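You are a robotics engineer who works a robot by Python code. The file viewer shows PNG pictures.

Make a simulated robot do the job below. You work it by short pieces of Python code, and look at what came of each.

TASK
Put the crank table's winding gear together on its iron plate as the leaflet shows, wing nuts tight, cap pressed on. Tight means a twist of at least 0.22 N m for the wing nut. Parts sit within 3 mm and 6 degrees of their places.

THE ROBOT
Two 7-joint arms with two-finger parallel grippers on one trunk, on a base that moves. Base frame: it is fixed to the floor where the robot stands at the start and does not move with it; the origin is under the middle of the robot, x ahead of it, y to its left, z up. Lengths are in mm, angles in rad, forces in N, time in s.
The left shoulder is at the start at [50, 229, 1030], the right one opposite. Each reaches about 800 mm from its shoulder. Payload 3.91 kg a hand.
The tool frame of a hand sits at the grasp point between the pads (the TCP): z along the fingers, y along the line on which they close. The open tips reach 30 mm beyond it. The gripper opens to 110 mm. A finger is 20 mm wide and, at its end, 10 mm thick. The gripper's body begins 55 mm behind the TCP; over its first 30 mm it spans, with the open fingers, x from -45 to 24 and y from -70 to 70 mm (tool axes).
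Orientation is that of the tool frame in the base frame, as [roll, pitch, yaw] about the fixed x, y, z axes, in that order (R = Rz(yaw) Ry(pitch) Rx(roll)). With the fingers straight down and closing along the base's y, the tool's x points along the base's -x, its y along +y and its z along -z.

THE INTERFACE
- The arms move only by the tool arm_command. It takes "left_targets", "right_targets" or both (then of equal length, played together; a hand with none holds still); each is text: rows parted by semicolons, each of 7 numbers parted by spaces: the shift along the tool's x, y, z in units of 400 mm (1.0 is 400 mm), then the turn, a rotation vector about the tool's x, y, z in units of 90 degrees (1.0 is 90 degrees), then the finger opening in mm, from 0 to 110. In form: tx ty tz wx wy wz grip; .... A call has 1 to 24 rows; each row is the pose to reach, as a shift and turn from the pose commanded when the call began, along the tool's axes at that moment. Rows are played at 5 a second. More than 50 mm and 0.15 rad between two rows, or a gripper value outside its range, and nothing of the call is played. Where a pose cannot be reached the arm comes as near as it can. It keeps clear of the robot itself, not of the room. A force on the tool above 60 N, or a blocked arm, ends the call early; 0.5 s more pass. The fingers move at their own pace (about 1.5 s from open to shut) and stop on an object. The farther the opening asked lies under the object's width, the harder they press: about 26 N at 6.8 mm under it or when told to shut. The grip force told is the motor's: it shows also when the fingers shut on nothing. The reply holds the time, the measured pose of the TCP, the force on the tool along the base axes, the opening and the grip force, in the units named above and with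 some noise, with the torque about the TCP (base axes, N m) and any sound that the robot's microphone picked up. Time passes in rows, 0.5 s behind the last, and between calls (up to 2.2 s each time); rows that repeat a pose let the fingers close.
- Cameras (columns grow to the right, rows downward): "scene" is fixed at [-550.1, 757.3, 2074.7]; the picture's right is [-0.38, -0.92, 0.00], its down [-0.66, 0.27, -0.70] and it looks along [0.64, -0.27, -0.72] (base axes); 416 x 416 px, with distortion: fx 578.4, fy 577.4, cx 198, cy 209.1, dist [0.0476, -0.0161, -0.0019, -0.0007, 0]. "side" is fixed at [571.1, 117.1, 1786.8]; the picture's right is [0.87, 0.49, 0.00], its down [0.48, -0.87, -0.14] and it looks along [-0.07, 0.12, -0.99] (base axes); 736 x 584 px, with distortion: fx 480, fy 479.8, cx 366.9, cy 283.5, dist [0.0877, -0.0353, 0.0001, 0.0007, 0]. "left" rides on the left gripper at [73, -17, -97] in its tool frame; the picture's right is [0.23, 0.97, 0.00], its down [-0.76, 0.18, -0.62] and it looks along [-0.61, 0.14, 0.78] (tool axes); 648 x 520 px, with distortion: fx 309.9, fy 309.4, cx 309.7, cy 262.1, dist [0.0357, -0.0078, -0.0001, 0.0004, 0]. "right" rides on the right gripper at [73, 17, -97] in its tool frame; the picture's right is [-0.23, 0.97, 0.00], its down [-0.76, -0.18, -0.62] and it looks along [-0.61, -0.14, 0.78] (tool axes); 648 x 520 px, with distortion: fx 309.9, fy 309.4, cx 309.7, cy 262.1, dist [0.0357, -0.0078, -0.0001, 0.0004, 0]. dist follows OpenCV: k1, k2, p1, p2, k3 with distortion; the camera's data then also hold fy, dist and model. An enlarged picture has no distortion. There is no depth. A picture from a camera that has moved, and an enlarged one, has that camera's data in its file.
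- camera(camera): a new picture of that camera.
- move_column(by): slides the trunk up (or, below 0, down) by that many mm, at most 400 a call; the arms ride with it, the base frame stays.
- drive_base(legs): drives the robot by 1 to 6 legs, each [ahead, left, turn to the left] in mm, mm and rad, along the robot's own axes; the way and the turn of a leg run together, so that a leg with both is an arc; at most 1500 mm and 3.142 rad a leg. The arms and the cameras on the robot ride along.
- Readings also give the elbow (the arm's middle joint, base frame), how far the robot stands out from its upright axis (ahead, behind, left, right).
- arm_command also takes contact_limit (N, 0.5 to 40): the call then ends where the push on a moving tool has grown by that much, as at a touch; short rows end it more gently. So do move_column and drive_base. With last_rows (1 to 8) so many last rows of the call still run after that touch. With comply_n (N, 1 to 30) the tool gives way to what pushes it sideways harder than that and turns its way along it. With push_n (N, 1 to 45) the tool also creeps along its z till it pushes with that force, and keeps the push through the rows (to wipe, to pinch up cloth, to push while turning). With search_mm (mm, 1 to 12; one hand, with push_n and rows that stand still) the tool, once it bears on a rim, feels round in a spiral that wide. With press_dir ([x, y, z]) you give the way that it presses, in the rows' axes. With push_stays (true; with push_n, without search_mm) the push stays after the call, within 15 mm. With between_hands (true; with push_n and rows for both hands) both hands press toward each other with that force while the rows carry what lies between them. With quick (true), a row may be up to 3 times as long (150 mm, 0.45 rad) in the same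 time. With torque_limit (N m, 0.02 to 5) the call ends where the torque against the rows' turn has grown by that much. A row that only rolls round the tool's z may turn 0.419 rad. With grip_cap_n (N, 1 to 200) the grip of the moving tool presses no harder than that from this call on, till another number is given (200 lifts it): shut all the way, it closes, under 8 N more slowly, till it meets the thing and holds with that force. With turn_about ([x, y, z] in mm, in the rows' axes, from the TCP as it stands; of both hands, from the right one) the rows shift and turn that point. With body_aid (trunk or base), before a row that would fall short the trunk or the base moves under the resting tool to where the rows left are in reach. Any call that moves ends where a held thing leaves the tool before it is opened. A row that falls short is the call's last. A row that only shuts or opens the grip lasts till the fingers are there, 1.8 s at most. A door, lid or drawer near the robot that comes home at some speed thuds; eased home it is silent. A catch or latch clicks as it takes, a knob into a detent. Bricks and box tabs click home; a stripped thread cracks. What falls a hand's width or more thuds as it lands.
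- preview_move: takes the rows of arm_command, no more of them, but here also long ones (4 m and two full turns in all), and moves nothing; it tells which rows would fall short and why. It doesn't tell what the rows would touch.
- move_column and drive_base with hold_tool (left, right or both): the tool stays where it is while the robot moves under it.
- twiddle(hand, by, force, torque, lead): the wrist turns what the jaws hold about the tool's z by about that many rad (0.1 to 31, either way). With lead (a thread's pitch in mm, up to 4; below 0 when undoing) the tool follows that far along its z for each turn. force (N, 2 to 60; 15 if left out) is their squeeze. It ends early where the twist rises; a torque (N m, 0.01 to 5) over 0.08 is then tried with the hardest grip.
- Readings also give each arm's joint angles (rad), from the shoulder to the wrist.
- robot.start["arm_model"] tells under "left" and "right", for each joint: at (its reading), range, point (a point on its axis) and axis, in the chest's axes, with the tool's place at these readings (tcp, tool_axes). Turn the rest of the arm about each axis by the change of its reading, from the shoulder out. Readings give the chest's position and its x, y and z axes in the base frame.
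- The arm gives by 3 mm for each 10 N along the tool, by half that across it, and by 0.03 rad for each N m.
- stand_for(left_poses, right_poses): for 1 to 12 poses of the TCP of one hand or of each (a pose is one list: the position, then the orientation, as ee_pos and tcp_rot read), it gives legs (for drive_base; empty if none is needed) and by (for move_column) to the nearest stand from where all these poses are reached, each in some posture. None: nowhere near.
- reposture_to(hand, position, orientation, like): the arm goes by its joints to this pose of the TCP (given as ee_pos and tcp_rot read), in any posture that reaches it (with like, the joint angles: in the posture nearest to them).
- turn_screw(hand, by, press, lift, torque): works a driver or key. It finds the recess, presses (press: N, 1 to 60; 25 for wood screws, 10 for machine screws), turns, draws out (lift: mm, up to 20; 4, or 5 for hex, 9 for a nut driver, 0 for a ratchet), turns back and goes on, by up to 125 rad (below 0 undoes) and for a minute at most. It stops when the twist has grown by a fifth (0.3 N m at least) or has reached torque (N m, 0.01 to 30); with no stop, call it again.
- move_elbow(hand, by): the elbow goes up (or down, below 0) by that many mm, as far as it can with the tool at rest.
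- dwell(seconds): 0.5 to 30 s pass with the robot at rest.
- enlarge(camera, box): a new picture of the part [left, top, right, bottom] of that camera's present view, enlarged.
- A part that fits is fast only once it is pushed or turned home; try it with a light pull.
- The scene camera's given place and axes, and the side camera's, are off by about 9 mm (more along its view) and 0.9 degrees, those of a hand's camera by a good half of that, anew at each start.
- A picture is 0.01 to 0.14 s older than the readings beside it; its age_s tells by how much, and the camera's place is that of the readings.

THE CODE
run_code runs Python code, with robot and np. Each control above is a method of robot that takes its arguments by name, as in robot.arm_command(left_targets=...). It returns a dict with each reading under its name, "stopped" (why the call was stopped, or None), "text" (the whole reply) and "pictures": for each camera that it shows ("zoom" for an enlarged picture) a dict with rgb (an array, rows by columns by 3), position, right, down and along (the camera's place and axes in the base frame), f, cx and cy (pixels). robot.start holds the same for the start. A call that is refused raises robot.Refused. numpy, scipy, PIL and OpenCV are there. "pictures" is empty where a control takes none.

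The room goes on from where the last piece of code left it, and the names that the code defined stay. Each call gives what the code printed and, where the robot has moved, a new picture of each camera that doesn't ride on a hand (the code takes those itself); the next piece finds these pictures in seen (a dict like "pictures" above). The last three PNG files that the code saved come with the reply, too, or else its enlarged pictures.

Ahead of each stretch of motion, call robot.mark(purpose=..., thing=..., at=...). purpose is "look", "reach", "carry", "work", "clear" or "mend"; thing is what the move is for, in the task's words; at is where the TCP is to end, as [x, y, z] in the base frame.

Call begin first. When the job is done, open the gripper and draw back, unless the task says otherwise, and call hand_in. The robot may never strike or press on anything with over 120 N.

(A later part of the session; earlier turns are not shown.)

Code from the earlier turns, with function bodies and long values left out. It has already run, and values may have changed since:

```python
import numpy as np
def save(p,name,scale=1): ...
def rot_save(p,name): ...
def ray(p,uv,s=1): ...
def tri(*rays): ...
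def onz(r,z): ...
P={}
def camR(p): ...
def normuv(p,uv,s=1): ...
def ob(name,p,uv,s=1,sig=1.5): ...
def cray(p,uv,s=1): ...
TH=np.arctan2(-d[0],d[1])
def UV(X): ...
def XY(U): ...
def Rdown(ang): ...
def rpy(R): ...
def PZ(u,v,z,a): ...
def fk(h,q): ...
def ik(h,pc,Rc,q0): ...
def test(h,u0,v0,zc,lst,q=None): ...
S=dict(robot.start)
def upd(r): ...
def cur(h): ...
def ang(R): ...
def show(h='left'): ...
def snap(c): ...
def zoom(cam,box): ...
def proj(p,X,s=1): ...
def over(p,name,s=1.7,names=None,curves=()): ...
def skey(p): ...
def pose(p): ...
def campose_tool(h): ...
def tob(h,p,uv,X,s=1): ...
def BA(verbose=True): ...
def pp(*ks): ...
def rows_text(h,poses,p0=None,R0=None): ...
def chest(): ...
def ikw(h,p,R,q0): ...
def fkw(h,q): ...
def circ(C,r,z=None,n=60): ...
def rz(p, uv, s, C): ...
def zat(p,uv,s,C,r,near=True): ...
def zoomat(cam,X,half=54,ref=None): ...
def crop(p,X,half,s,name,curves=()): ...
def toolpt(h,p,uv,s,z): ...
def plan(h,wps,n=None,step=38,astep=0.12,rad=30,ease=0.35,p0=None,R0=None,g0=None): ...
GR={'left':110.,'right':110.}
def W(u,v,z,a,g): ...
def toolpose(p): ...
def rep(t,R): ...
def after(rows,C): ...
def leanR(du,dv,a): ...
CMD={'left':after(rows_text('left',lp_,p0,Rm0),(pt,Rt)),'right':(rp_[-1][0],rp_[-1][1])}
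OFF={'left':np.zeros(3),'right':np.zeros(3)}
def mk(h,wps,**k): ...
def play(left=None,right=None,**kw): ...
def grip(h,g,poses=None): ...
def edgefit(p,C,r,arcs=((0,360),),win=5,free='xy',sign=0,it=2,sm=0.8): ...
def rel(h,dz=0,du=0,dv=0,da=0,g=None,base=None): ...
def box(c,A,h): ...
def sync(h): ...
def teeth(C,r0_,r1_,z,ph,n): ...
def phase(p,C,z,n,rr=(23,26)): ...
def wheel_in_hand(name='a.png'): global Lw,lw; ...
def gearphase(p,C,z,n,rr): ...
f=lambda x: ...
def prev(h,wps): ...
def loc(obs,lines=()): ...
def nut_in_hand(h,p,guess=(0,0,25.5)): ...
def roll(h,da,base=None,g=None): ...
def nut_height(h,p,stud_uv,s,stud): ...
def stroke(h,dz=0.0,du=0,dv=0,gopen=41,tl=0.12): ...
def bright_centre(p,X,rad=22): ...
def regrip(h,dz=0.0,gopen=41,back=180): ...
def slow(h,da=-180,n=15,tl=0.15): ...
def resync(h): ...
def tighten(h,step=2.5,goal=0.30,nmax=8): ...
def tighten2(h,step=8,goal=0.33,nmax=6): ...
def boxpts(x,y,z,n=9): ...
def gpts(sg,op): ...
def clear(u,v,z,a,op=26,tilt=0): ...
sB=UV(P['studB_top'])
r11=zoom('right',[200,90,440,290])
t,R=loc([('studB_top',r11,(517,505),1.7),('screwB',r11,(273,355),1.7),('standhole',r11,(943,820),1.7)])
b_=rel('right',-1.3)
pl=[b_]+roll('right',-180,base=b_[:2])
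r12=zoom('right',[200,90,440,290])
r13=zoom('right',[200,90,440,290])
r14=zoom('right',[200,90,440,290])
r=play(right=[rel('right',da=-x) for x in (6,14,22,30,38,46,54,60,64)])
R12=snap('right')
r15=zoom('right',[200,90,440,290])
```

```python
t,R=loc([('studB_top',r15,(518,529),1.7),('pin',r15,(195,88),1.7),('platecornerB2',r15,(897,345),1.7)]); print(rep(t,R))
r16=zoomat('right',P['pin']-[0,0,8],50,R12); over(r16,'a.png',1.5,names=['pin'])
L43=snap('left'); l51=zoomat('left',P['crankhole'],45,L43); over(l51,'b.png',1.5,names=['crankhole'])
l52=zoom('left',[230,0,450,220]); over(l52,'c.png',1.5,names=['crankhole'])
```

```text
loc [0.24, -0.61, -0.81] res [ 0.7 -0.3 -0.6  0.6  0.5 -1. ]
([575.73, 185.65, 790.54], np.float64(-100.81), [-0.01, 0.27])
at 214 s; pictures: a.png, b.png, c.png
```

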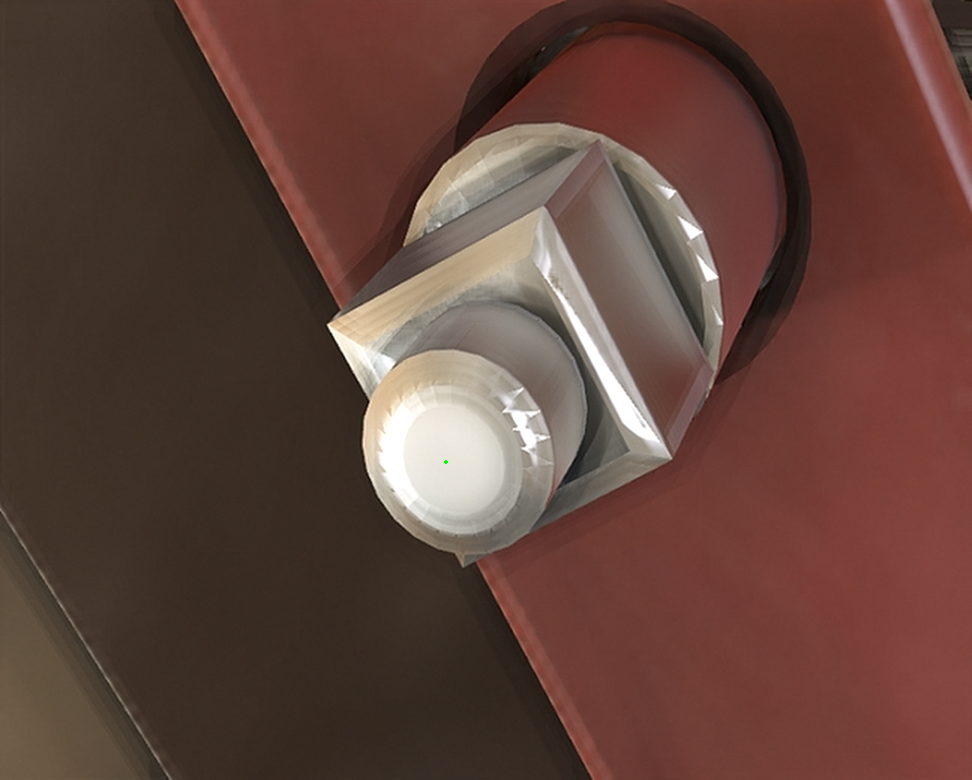

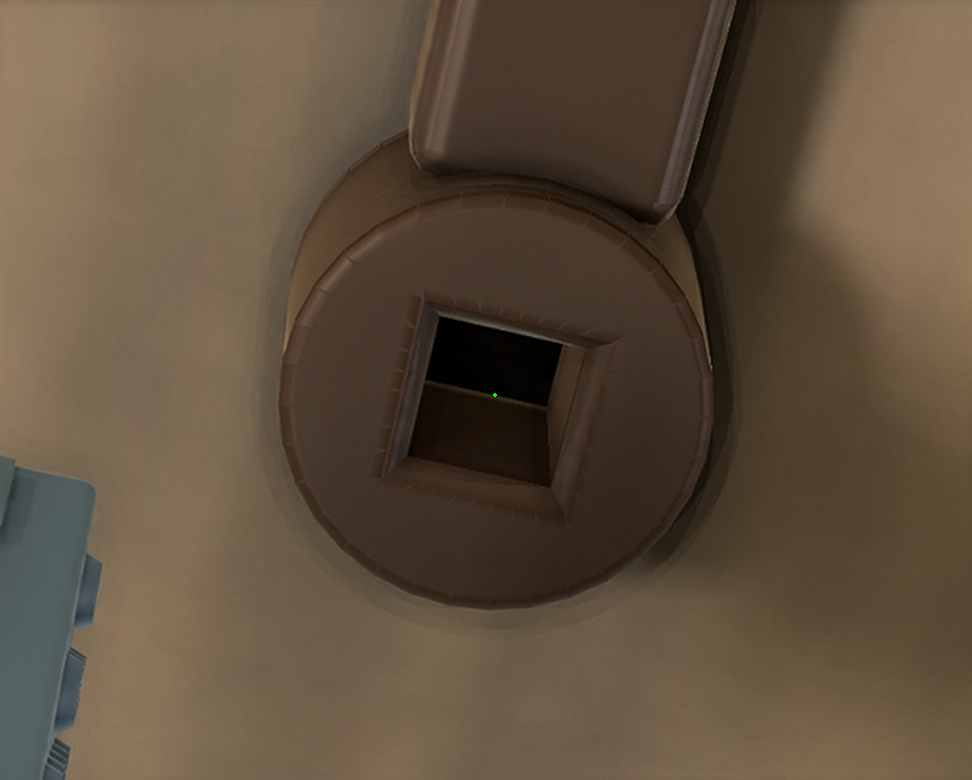

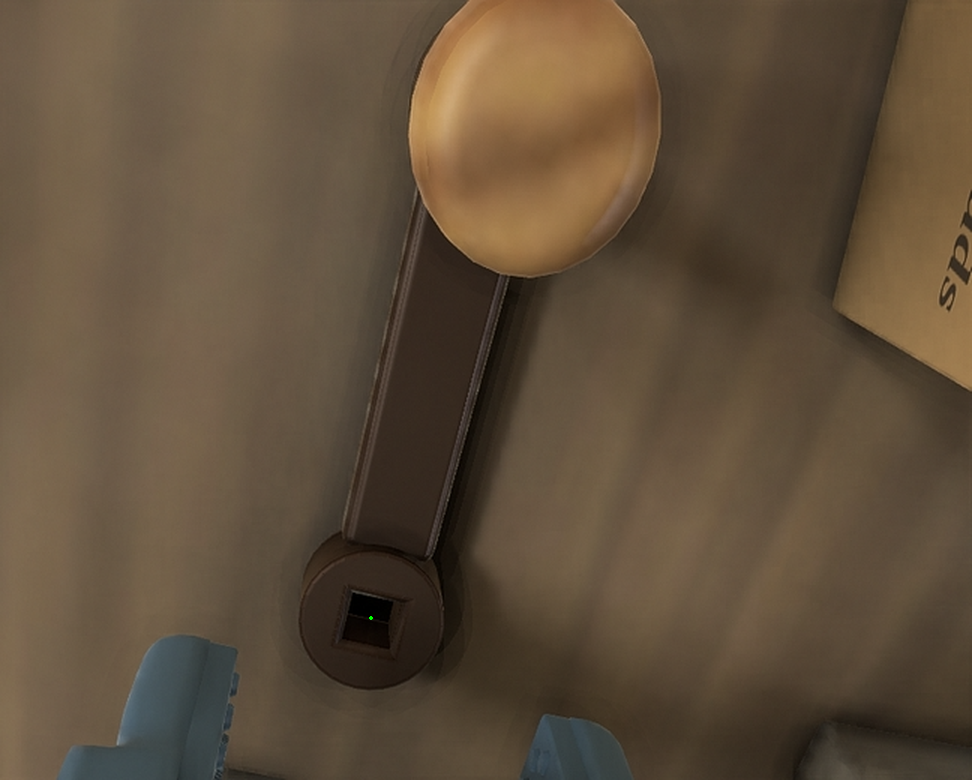

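```python
def sqfit(p,uvs,s,z):
    Q=np.array([UV(onz(cray(p,uv,s),z)) for uv in uvs]); c=Q.mean(0); d=Q[:,:2]-c[:2]
    a=np.degrees(np.angle(-np.exp(4j*np.arctan2(d[:,1],d[:,0])).mean())/4); return c,a,np.linalg.norm(d,axis=1).mean()*2**.5
print('square',sqfit(r16,[(329,326),(544,207),(672,458),(464,567)],1.5,785.4))
print('crank hole',sqfit(l51,[(441,316),(586,347),(551,487),(408,456)],1.5,718.7),sqfit(l51,[(425,297),(612,341),(567,518),(382,476)],1.5,719.8))
ed=[UV(onz(cray(l52,uv,1.5),717.3)) for uv in [(345,525),(413,205),(432,550),(508,285)]]; print(ed,[np.degrees(np.arctan2(*(ed[i+1]-ed[i])[1::-1])) for i in (0,2)])
Ck,rk,e=edgefit(l51,P['crankhole']-[0,0,0.4],11,arcs=((150,390),),win=8,free='xyr',it=3); print('hub',UV(Ck).round(2).tolist(),rk,e)
t,R=toolpose(L43); print(rep(t,R),rep(*CMD['left']))
```

```text
square (array([575.6, 232.8, 785.4]), np.float64(0.7812195502504605), np.float64(7.044491687397226))
crank hole (array([791.4, 333.2, 718.7]), np.float64(-1.4344393542367384), np.float64(7.602145593349424)) (array([791.4, 333.3, 719.8]), np.float64(-1.9958531401235649), np.float64(9.717331146595043))
[array([784.9, 346.1, 717.3]), array([785.8, 386.4, 717.3]), array([798.1, 345.1, 717.3]), array([799.7, 380.4, 717.3])] [np.float64(88.64749502760225), np.float64(87.44717770015194)]
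hub [791.42, 333.1, 719.47] 11.048711109356258 0.026812226841622433
([791.78, 332.27, 786.41], np.float64(-91.67), [0.14, -0.13]) ([791.01, 334.05, 785.0], np.float64(-91.5), [0.0, 0.0])
at 214 s; pictures: none, as the robot has not moved
```

```python
robot.mark(purpose='clear',thing='wing nut',at=[float(x) for x in XY([575,185,835])])
play(right=[rel('right',g=32)])
pr,Rr=cur('right'); CMD['right']=(CMD['right'][0],leanR(0,0.15,ang(Rr))); OFF['right']=np.zeros(3)
OFF['left']=CMD['left'][0]-toolpose(L43)[0]
ck=UV(Ck); AC=-91.9; gx=ck[:2]+21.5*np.array([np.cos(np.radians(88.1)),np.sin(np.radians(88.1))]); cp=UV(P['cap'])
robot.mark(purpose='reach',thing='crank',at=[float(x) for x in XY([gx[0],gx[1],743.2])])
rp_=mk('right',[W(575,184,832,-98,32),W(530,90,840,-72,34),W(cp[0],cp[1]+20,815,-22,34),W(cp[0],cp[1],775,-20,34)],rad=18,step=36,astep=0.125)
lp_=mk('left',[W(gx[0],gx[1],772,AC,30),W(gx[0],gx[1],754,AC,28)],n=len(rp_),rad=8)
pv=robot.preview_move(left_targets=rows_text('left',lp_,*CMD['left']),right_targets=rows_text('right',rp_,*CMD['right'])); print(len(rp_),pv['text'])
if 'every row' in pv['text']:
    play(left=lp_,right=rp_)
    L44=snap('left'); l53=zoom('left',[200,90,440,320]); over(l53,'a.png',1.7,names=['crankhole'],curves=[circ(Ck,11.05)])
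    R13=snap('right'); r17=zoom('right',[230,110,410,270]); over(r17,'b.png',1.5,names=['cap'])
    s17=zoom('side',[345,120,455,225]); over(s17,'c.png',1.5,names=['studA_top','studB_top','pin'])
```

```text
right t 214.1 uvz [576.5, 184.34, 791.2] a -101.46 lean(deg u,v) [0.02, 0.29] open 32.0 grip 0.0 F [0.7, -0.1, -0.1] M [0.017, 0.014, -0.01] q [1.468, -0.003, -1.599, 1.649, -1.676, 1.55, 0.29] stop None
["right joints allow a turn about the tool's z of: [2.793, -3.142]"]
14 every row is in reach
left t 217.3 uvz [791.42, 354.83, 753.5] a -92.35 lean(deg u,v) [-0.04, -0.11] open 29.1 grip 0.0 F [-1.0, -0.3, -0.3] M [0.012, 0.027, -0.02] q [1.316, 0.644, -1.41, 1.192, 1.381, -1.501, -1.077] stop None
right t 217.3 uvz [517.14, -181.23, 774.8] a -19.86 lean(deg u,v) [0.07, 0.01] open 34.1 grip 0.1 F [-0.1, -0.2, 0.3] M [0.001, -0.022, 0.0] q [1.335, 1.347, -1.607, 2.416, -1.806, 1.433, -1.703] stop None
["left joints allow a turn about the tool's z of: [1.92, -4.014]", "right joints allow a turn about the tool's z of: [4.712, -1.222]"]
at 217 s; pictures: scene, side, a.png, b.png, c.png
```

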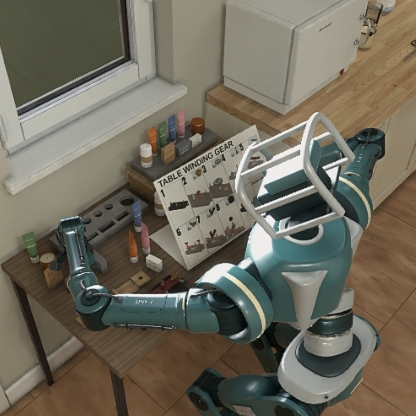

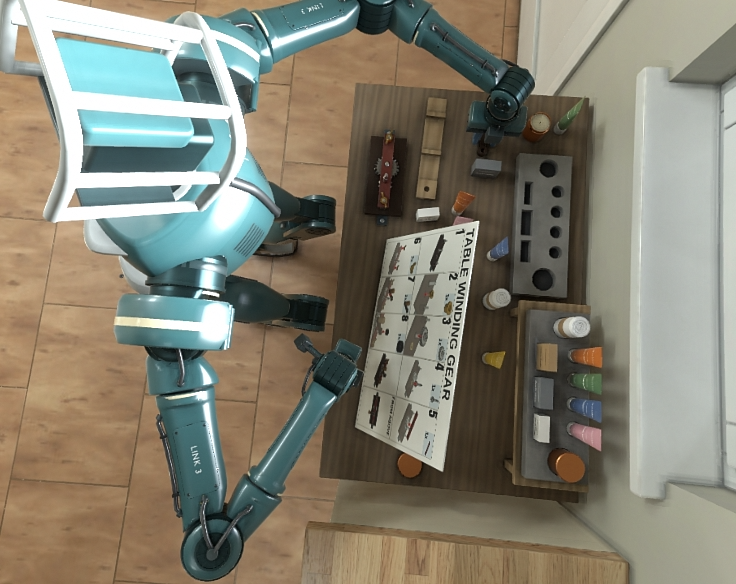

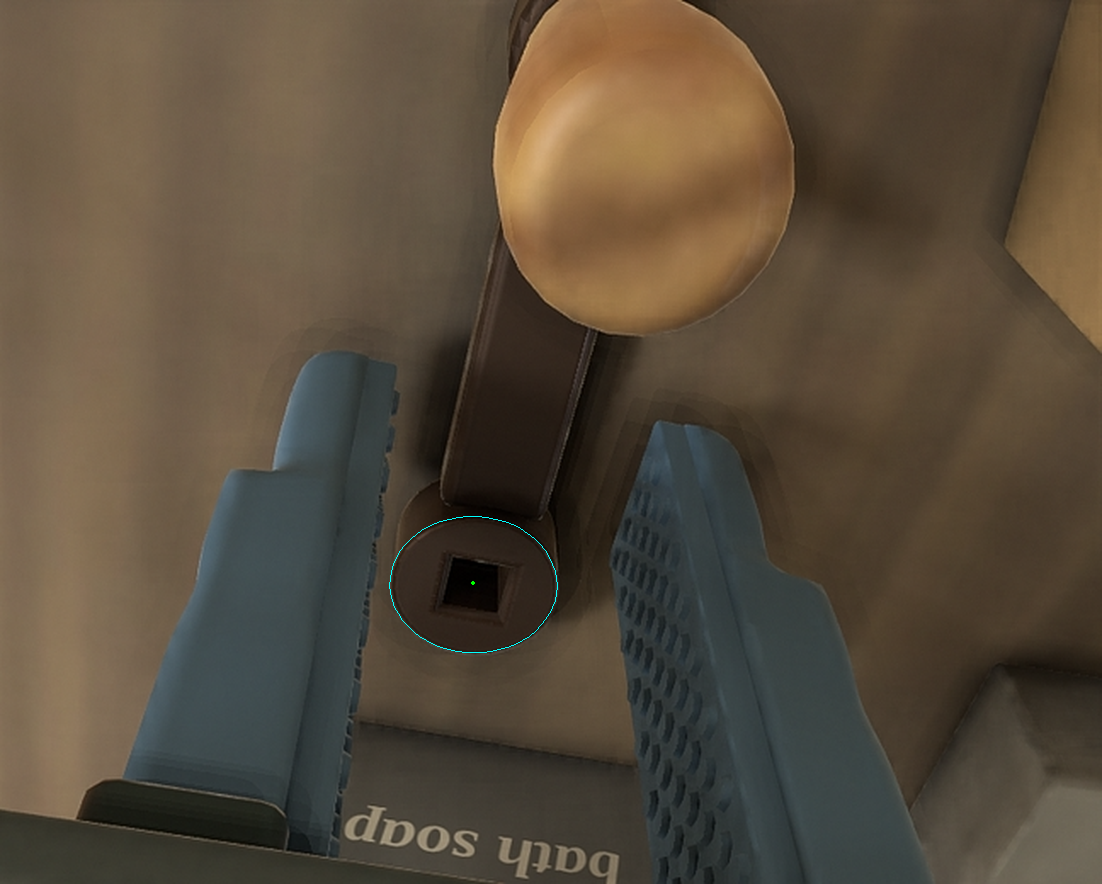

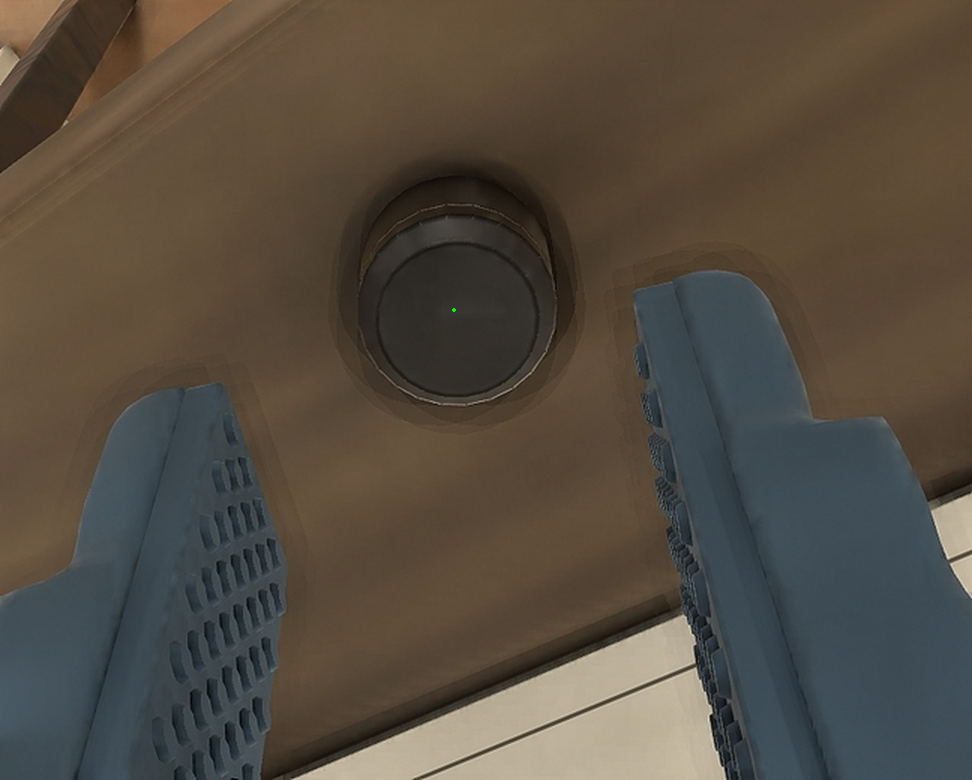

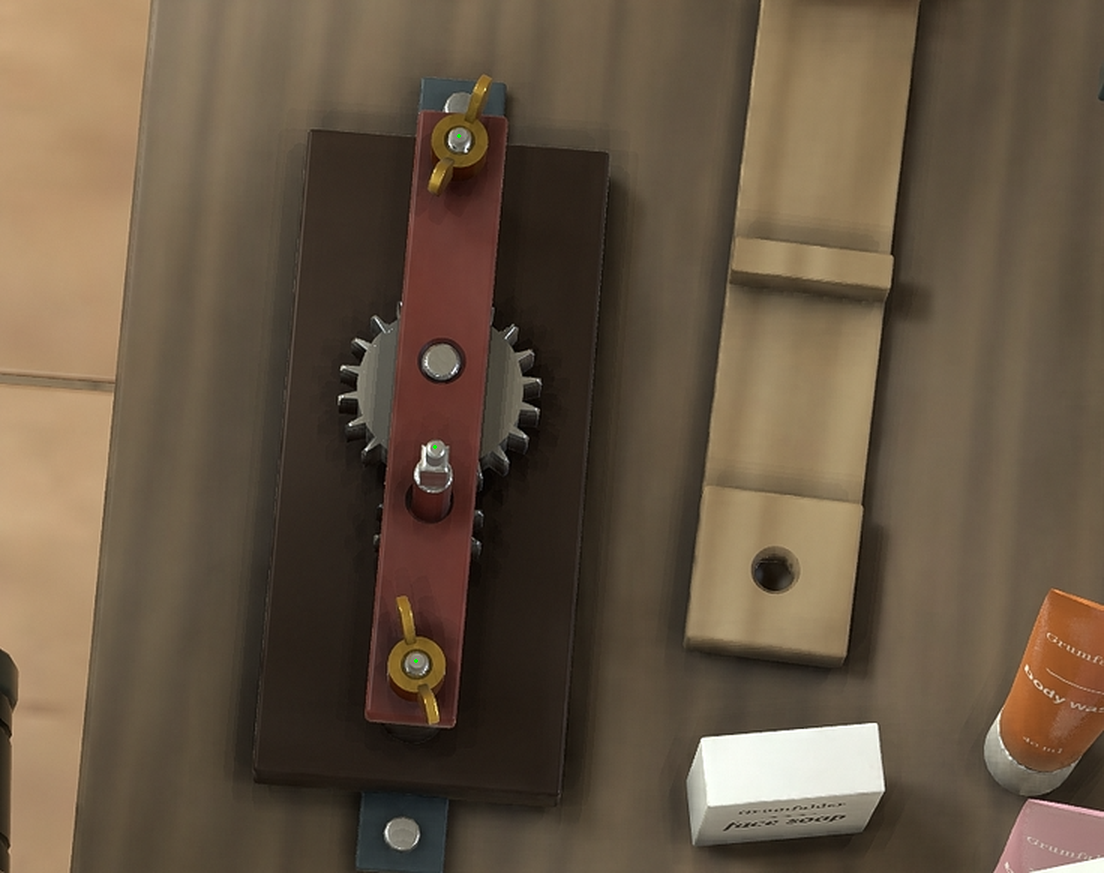

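```python
show('left'); show('right')
print(CMD['left'][0],UV(CMD['left'][0]),OFF,GR)
print({k:np.round(UV(v),1) for k,v in P.items()})
```

```text
left t 217.3 uvz [791.42, 354.83, 753.5] a -92.35 lean(deg u,v) [-0.04, -0.11] open 29.1 grip 0.0 F [-1.0, -0.3, -0.3] M [0.012, 0.027, -0.02] q [1.316, 0.644, -1.41, 1.192, 1.381, -1.501, -1.077] stop None
right t 217.3 uvz [517.14, -181.23, 774.8] a -19.86 lean(deg u,v) [0.07, 0.01] open 34.1 grip 0.1 F [-0.1, -0.2, 0.3] M [0.001, -0.022, 0.0] q [1.335, 1.347, -1.607, 2.416, -1.806, 1.433, -1.703] stop None
[573.2 651.7 752.6] [791.4 356.4 752.6] {'left': array([-1.4,  1.3, -1.4]), 'right': array([0., 0., 0.])} {'left': 27.999999999999996, 'right': 34.00000000000001}
{'studA_top': array([575.4, 328.9, 767.2]), 'axle_top': array([575.5, 271.1, 756.2]), 'hole': array([575.5, 232.8, 721.4]), 'screwA': array([575.4, 361. , 714.4]), 'platecornerA1': array([534.2, 348. , 721.3]), 'platecornerA2': array([616.6, 348.2, 721.3]), 'bush': array([728.7, 277.7, 720.8]), 'br1': array([680.1, 437.3, 731.7]), 'br2': array([677.8, 390. , 731.7]), 'br3': array([676.1, 351.4, 731.8]), 'br4': array([673.7, 293.5, 731.6]), 'nutA': array([609.5, 413. , 717.4]), 'crankhole': array([791.2, 334.1, 719.9]), 'knobtop': array([792.8, 398.2, 760.3]), 'wheel': array([815.7, 192.8, 730.6]), 'piniontop': array([671.1, 233.7, 790.6]), 'orangetop1': array([728.5, 196.3, 830.2]), 'orangetop2': array([761. , 187.3, 830.2]), 'pinktop1': array([726.3, 143.6, 829.5]), 'pinktop2': array([760.2, 139.3, 829.7]), 'bathsoap1': array([771.8, 297.6, 757.4]), 'bathsoap2': array([826.5, 295.9, 757.6]), 'facesoap': array([698.3, 183.6, 749.7]), 'cap': array([ 517. , -180.8,  720.5]), 'nutB': array([ 614.3, -373. ,  717.5]), 'leaf_br': array([ 554.7, -307.2,  713.5]), 'leaf_tr':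 array([ 704.9, -320. ,  972.4]), 'leaf_tl': array([740.6,  97.4, 972.4]), 'tablecornerNearL': array([511.2, 513.2, 641.1]), 'tablecornerFarL': array([1040.7,  512.5,  668.6]), 'counter_corner': array([ 482.3, -480. ,  722.7]), 'platecornerB1': array([534.4, 165.9, 721.4]), 'platecornerB2': array([616.9, 166.1, 721.3]), 'screwB': array([575.9, 153. , 714.4]), 'studB_top': array([575.6, 185.2, 767.3]), 'standhole': array([671.1, 233.5, 720.4]), 'hA': array([575.5, 329.3, 754.9]), 'hAx': array([575.2, 271.2, 755.5]), 'hB': array([575.2, 185.9, 756. ]), 'pin': array([575.7, 233. , 794.4]), 'stA': array([575.2, 328.8, 767. ]), 'stB': array([575.3, 185.3, 766.9])}
at 217 s; pictures: none, as the robot has not moved
```

```python
pL=snap('left'); pR=snap('right')
over(pL,'a.png',1.7,names=[],curves=[circ(Ck,11.05,719.8)] if True else [])
over(pR,'b.png',1.5,names=['cap'],curves=[circ(P['cap'],9.5,720.5)])
```

```text
at 217 s; pictures: a.png, b.png
```

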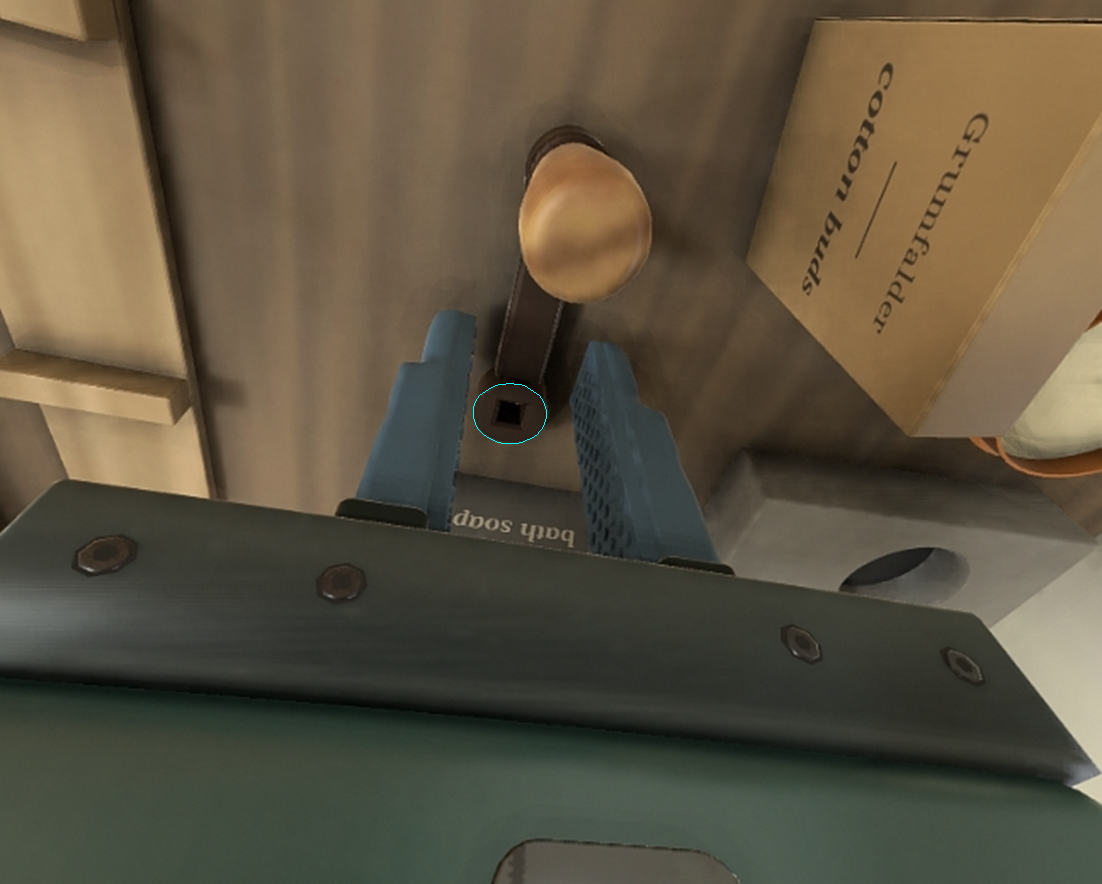

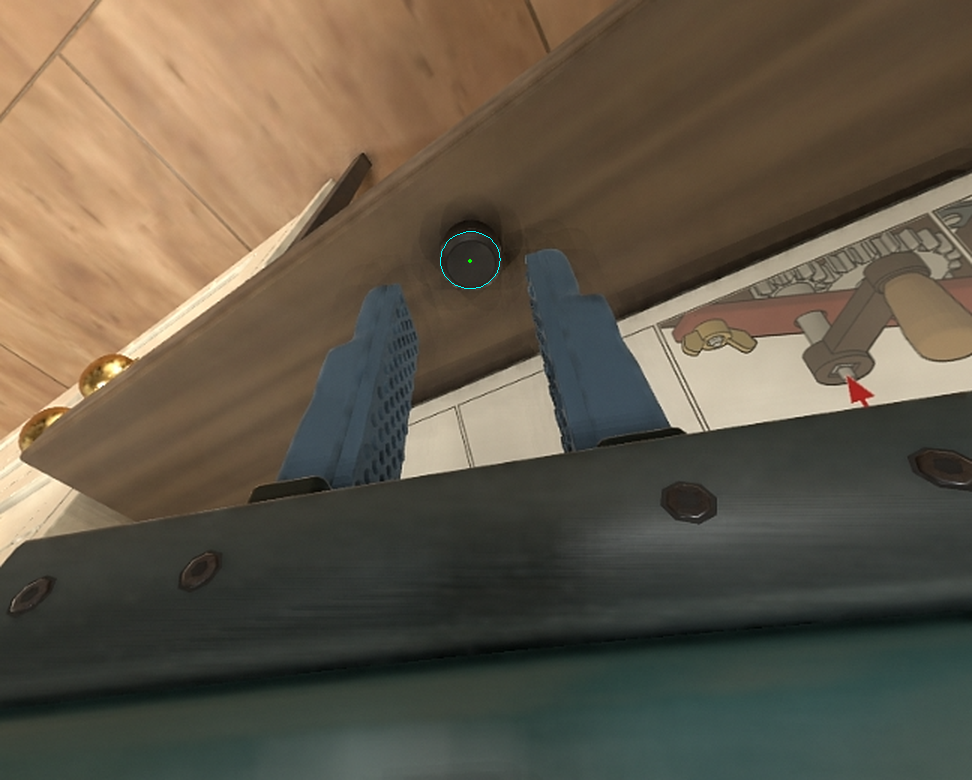

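```python
zL=zoomat('left',Ck,60,pL); zR=zoomat('right',P['cap'],54,pR)
C1,r1,e1=edgefit(zL,Ck,11.05,win=8,free='xyr',it=3); print('hub',UV(C1),r1,e1)
tL,RL=toolpose(zL); print(rep(tL,RL), 'hub in tool',RL.T@(C1-tL))
C2,r2,e2=edgefit(zR,P['cap'],9.5,arcs=((-110,70),),win=14,free='xyr',it=3); print('cap',UV(C2),r2,e2)
tR,RR=toolpose(zR); print(rep(tR,RR),'cap in tool',RR.T@(C2-tR))
def bright(p,g=0.6):
    q=dict(p); q['rgb']=(255*(p['rgb']/255.)**g).astype(np.uint8); return q
over(bright(zL),'a.png',1.5,names=[],curves=[circ(C1,r1,C1[2])])
over(bright(zR),'b.png',1.5,names=[],curves=[circ(C2,r2,C2[2]),circ(C2,r2,709.3)])
```

```text
hub [791.7 333.  719.5] 11.002785479731282 0.05330204594055932
([792.16, 354.28, 754.0], np.float64(-92.29), [0.02, -0.15]) hub in tool [-21.2   0.3  34.6]
cap [ 517.6 -180.8  720.5] 9.756306457153054 0.023399497408711945
([518.54, -182.69, 773.33], np.float64(-20.02), [0.08, 0.07]) cap in tool [ 1.6  1.4 52.9]
at 217 s; pictures: a.png, b.png
```

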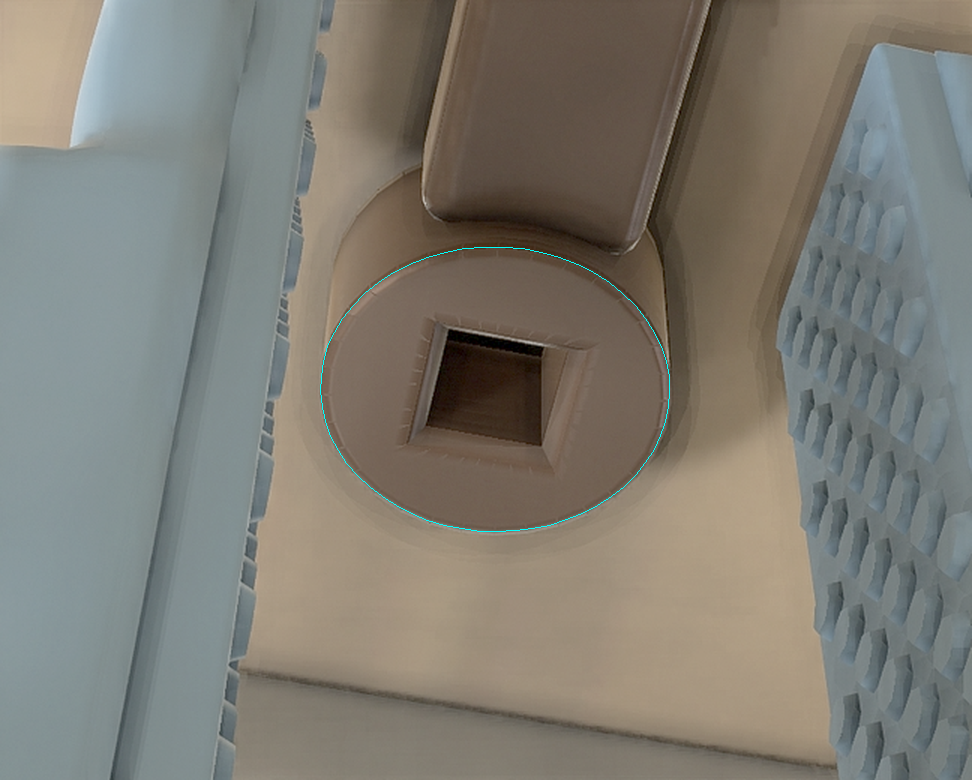

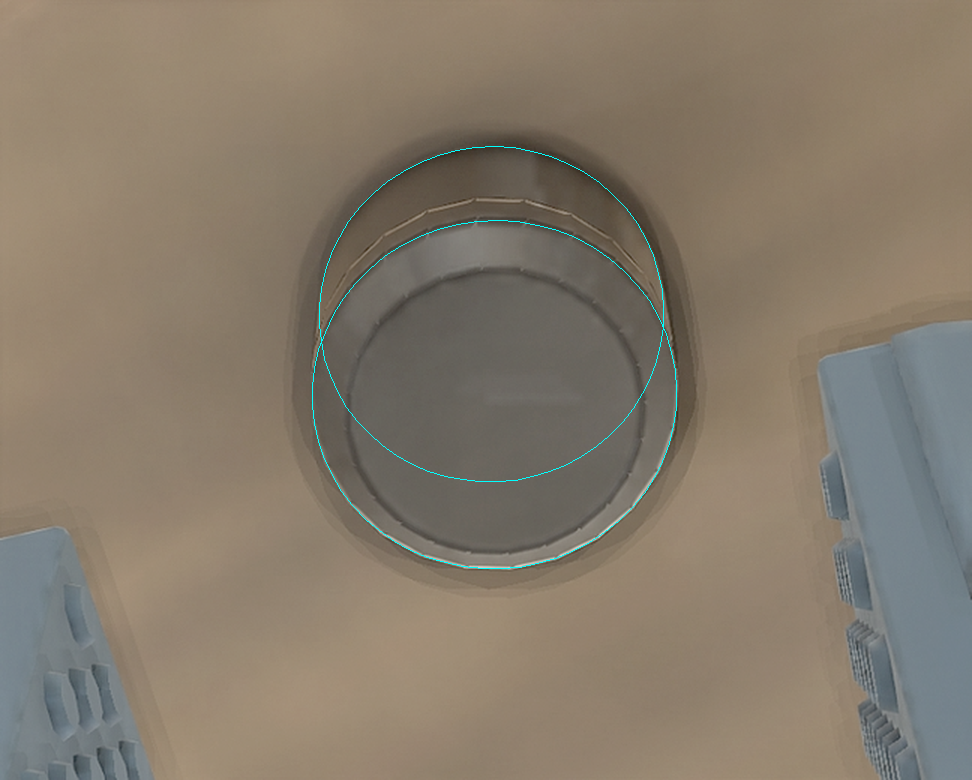

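```python
pl,Rl=CMD['left']; pr,Rr=CMD['right']; print(UV(pl),UV(pr))
gl=pl+Rl@np.array([0.2,0.3,0])+np.array([0,0,-10.5]); gr=pr+Rr@np.array([1.2,1.3,0])+np.array([0,0,-29.8])
robot.mark(purpose='reach',thing='crank (left hand) and cap (right hand)',at=(gl-OFF['left']).round(1).tolist())
L=plan('left',[(gl,Rl,24)],n=4,p0=pl,R0=Rl); Rr_=plan('right',[(gr,Rr,29)],n=4,p0=pr,R0=Rr)
L=grip('left',0,L); Rr_=grip('right',0,Rr_)
r=play(left=L,right=Rr_)
pL=snap('left'); pR=snap('right')
over(bright(pL,.8),'a.png',1.5,names=[],curves=[circ(C1,11.0,719.8)])
over(bright(pR,.8),'b.png',1.5,names=[],curves=[circ(C2,9.9,709.3)])
```

```text
[791.4 356.4 752.6] [ 517.  -180.8  775. ]
left t 219.0 uvz [792.27, 355.98, 743.7] a -92.24 lean(deg u,v) [-0.04, -0.06] open 13.3 grip 25.3 F [0.8, 0.3, -0.5] M [-0.005, 0.013, 0.04] q [1.299, 0.637, -1.412, 1.175, 1.374, -1.482, -1.086] stop None
right t 219.0 uvz [515.47, -179.59, 744.6] a -19.98 lean(deg u,v) [0.07, 0.01] open 18.9 grip 26.0 F [0.0, 1.1, 0.5] M [-0.013, -0.005, 0.0] q [1.264, 1.316, -1.651, 2.386, -1.904, 1.372, -1.682] stop None
["left joints allow a turn about the tool's z of: [1.92, -4.189]", "right joints allow a turn about the tool's z of: [4.712, -1.222]"]
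at 219 s; pictures: scene, side, a.png, b.png
```

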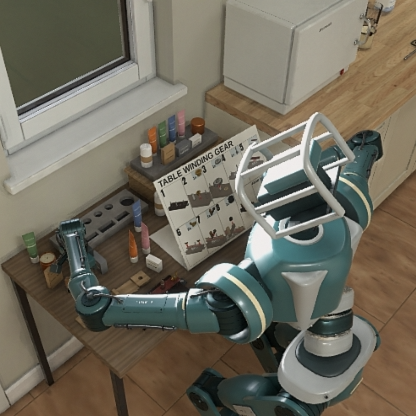

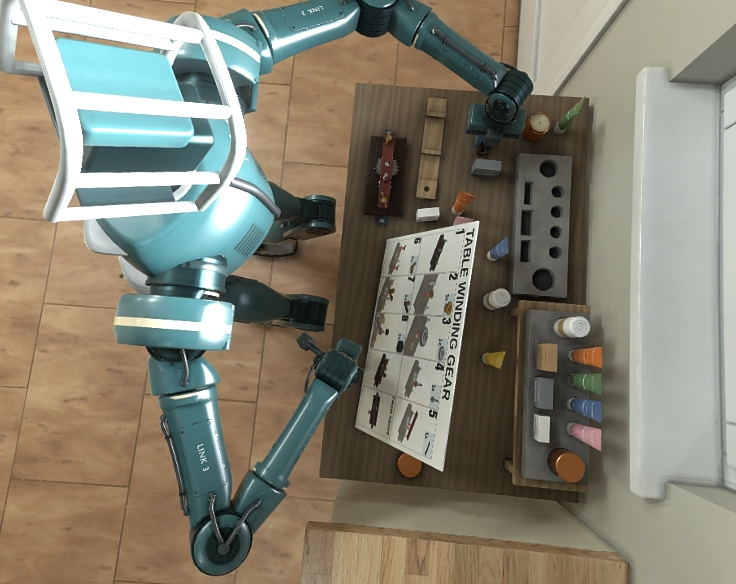

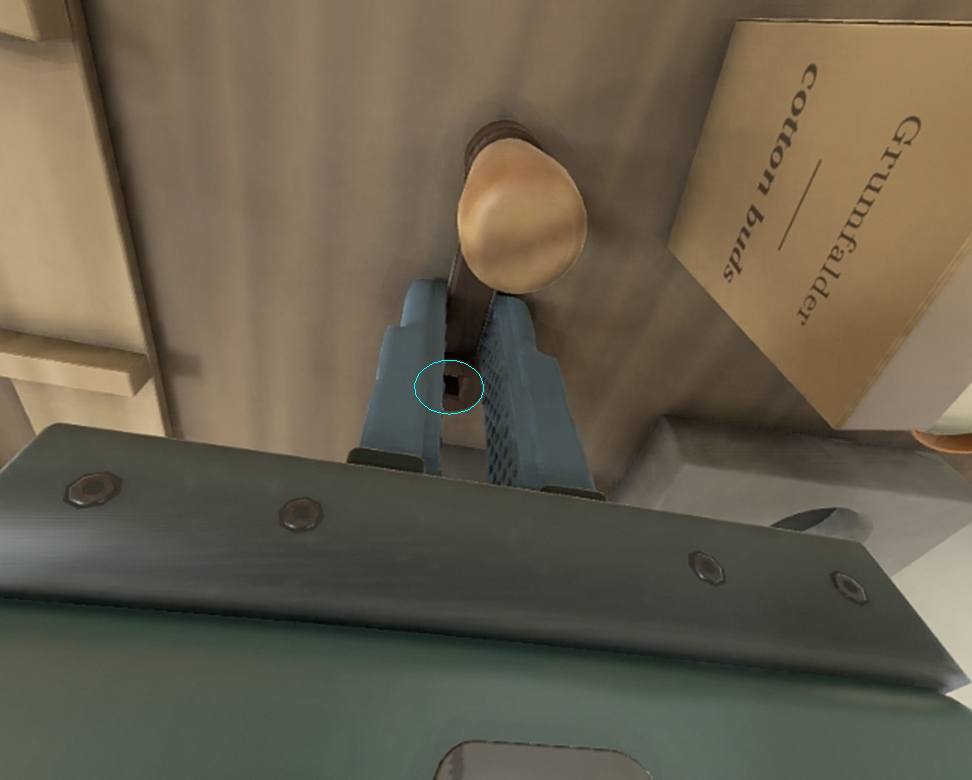

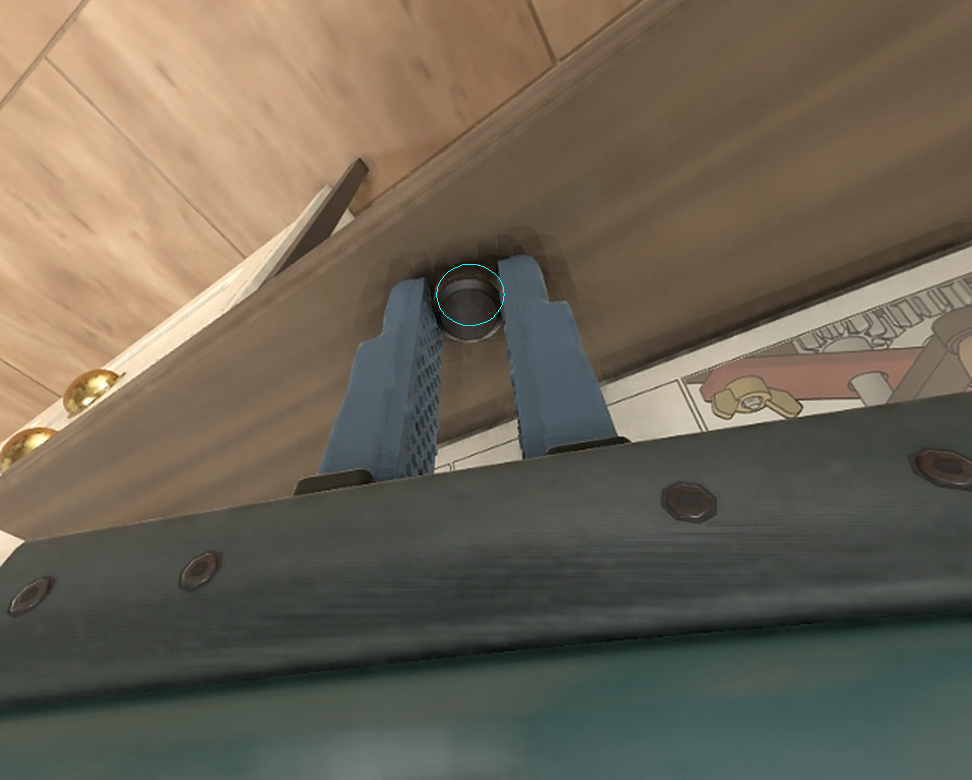

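```python
zL0=zoomat('left',C1,54,pL); zR0=zoomat('right',C2+np.array([0,0,-4]),54,pR); pL0=pL; pR0=pR
def sq(C,side,a,z=None):
    C=np.array(C,float); 
    if z is not None: C[2]=z
    th=np.radians(a)+TH+np.pi/4+np.arange(5)*np.pi/2
    return C+side/2**.5*np.c_[np.cos(th),np.sin(th),0*th]
print(rep(*toolpose(zL0)),rep(*toolpose(zR0)))
over(bright(zL0,.55),'a.png',1.5,names=[],curves=[circ(C1,11.0,719.6),sq(C1,9.6,-1.8,719.6),sq(C1,7.6,-1.8,718.6)])
over(bright(zR0,.55),'b.png',1.5,names=[],curves=[circ(C2,9.9,709.3)])
```

```text
([792.4, 354.75, 742.45], np.float64(-92.26), [-0.04, -0.12]) ([516.68, -180.79, 744.18], np.float64(-19.94), [-0.01, -0.11])
at 219 s; pictures: a.png, b.png
```

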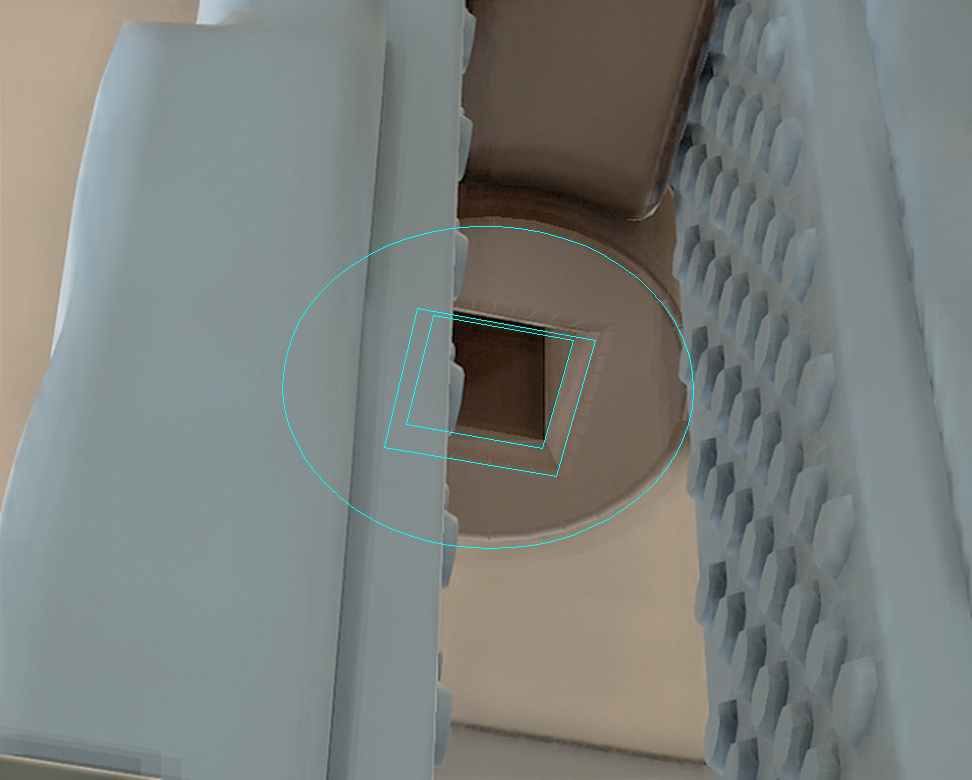

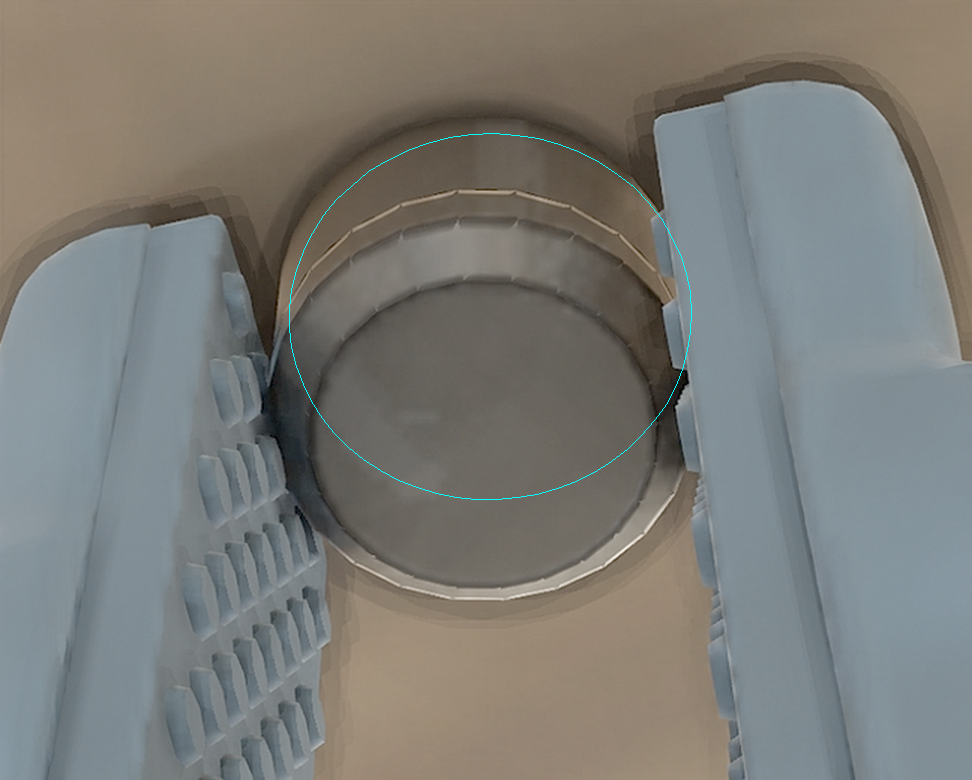

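```python
t,R=toolpose(zL0)
Ch=C1.copy(); Ch[2]=t[2]-23.5
Ch,rh,e=edgefit(zL0,Ch+XY([0,.5,0]),11.0,arcs=((55,95),(265,330)),win=6,free='xy',it=3); hubT=R.T@(Ch-t); print('hub tool',hubT.round(2),e)
for uv in [(601,331),(558,468)]: print(toolpt('left',zL0,uv,1.5,23.4).round(2))
over(bright(zL0,.55),'a.png',1.5,names=[],curves=[circ(Ch,11.0,Ch[2]),sq(Ch,9.6,ang(R)+90,Ch[2]+.1),sq(Ch,7.6,ang(R)+90,Ch[2]-.9)])
t,R=toolpose(zR0)
# cap: bottom circle on the table, flat top disc, lower edge of the chamfer
Cb=C2.copy(); Cb[2]=t[2]-35.1
Cb,rb,e=edgefit(zR0,Cb+XY([-1,0.3,0]),10.0,arcs=((105,215),),win=6,free='xy',it=3); print('bottom',(R.T@(Cb-t)).round(2),rb,e)
for zt in (22.5,23.5,24.5,25.5):
    Ct=onz(cray(zR0,(484,433),1.5),t[2]-zt); Ct,rt,e=edgefit(zR0,Ct,7.9,win=5,free='xyr',it=3); print('top',(R.T@(Ct-t)).round(2),round(rt,2),round(e,3))
over(bright(zR0,.55),'b.png',1.5,names=[],curves=[circ(Cb,rb,Cb[2]),circ(Ct,rt,Ct[2])])
```

```text
hub tool [-21.5   0.1  23.6] 0.05615232452529728
[-16.6   5.1  23.4]
[-26.2   5.   23.4]
bottom [ 0.3  0.5 35.1] 10.0 0.06979334236371137
top [-0.1 -0.  22.5] 8.04 0.037
top [-0.6 -0.1 23.5] 8.12 0.035
top [-1.2 -0.2 24.5] 8.16 0.052
top [-1.8 -0.2 25.5] 8.2 0.047
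at 219 s; pictures: a.png, b.png
```

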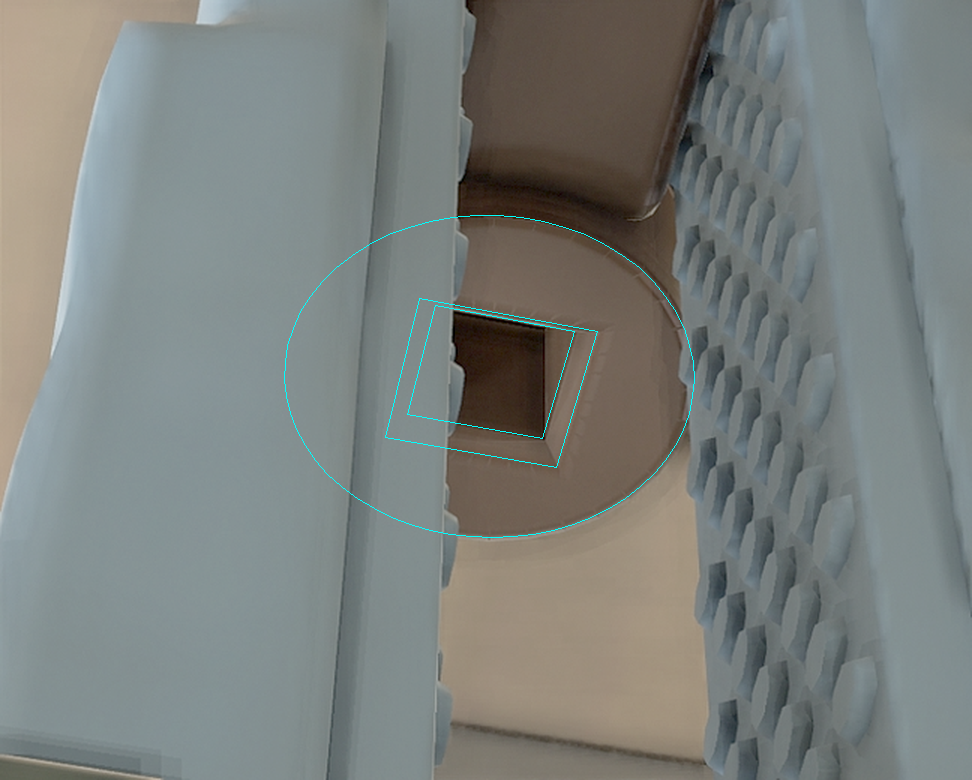

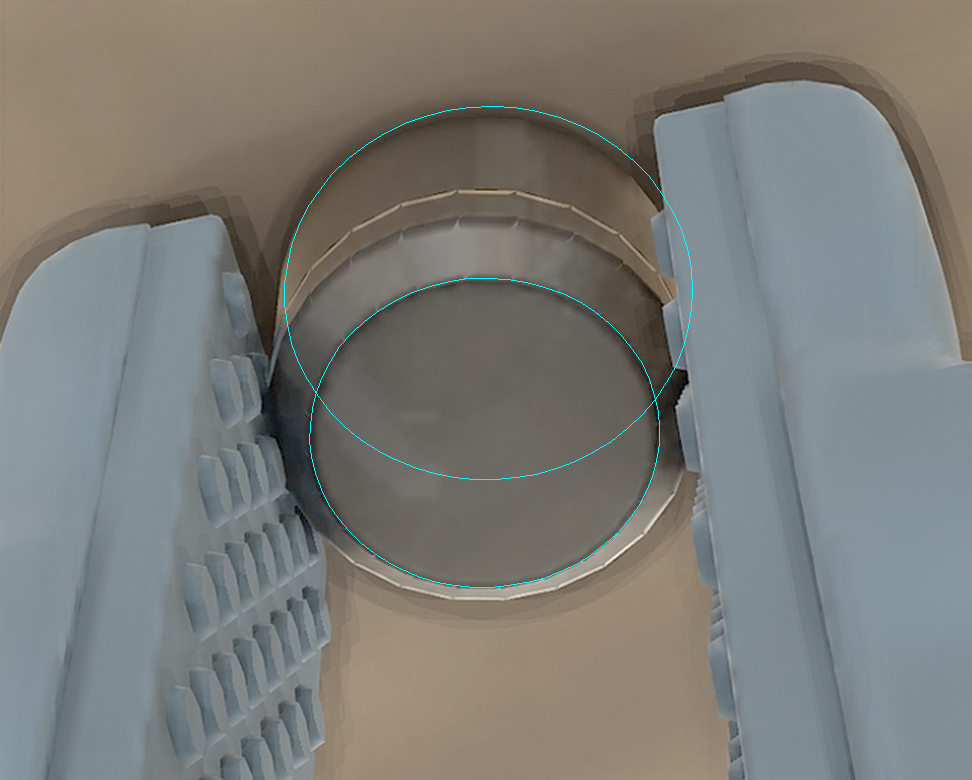

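```python
hubT=np.array([-21.4,0.15,23.5]); capT=np.array([-0.3,0.0,23.0])
SQ=XY([575.6,232.85,0]); aC=1.1
Rf=Rdown(np.radians(aC)); tf=SQ-Rf@hubT; tf[2]=834; print(UV(tf))
OFF['left']=np.array([0.,0,0])
def slowlift(h,zs=(2,6,13,23)): return [rel(h,dz=z) for z in zs]
L=slowlift('left'); Rr_=slowlift('right')
ul=UV(CMD['left'][0])
L+=plan('left',[W(ul[0]-2,ul[1],815,-88,0),W(700,320,850,-52,0),W(575,245,850,-5,0),(tf,Rf,0)],p0=L[-1][0],R0=L[-1][1],g0=0,rad=28,astep=0.125)
n=len(L)-4; print(len(L))
Rr_+=plan('right',[W(515,-175,810,-20,0),W(515,-100,850,-20,0),W(515,-20,850,-20,0)],p0=Rr_[-1][0],R0=Rr_[-1][1],g0=0,n=n)
for a,b in zip(L,Rr_): print(UV(a[0]).round(0),round(ang(a[1])),UV(b[0]).round(0))
print(robot.preview_move(left_targets=rows_text('left',L,*CMD['left']),right_targets=rows_text('right',Rr_,*CMD['right']))['text'])
```

```text
[554.2 232.3 834. ]
19
[792. 357. 744.] -92 [ 516. -179.  747.]
[792. 357. 748.] -92 [ 516. -179.  751.]
[792. 357. 755.] -92 [ 516. -179.  758.]
[792. 357. 765.] -92 [ 516. -179.  768.]
[791. 357. 786.] -90 [ 516. -178.  776.]
[781. 353. 817.] -85 [ 516. -176.  791.]
[764. 346. 825.] -78 [ 515. -170.  804.]
[747. 339. 832.] -71 [ 515. -161.  815.]
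[729. 332. 839.] -64 [ 515. -149.  824.]
[712. 325. 845.] -57 [ 515. -137.  831.]
[694. 316. 850.] -50 [ 515. -124.  837.]
[675. 305. 850.] -43 [ 515. -110.  843.]
[657. 294. 850.] -36 [515. -96. 847.]
[638. 283. 850.] -29 [515. -82. 849.]
[619. 272. 850.] -22 [515. -67. 850.]
[601. 260. 850.] -15 [515. -53. 850.]
[582. 249. 849.] -8 [515. -38. 850.]
[565. 239. 842.] -2 [515. -27. 850.]
[554. 232. 834.] 1 [515. -20. 850.]
every row is in reach
at 219 s; pictures: scene, side
```

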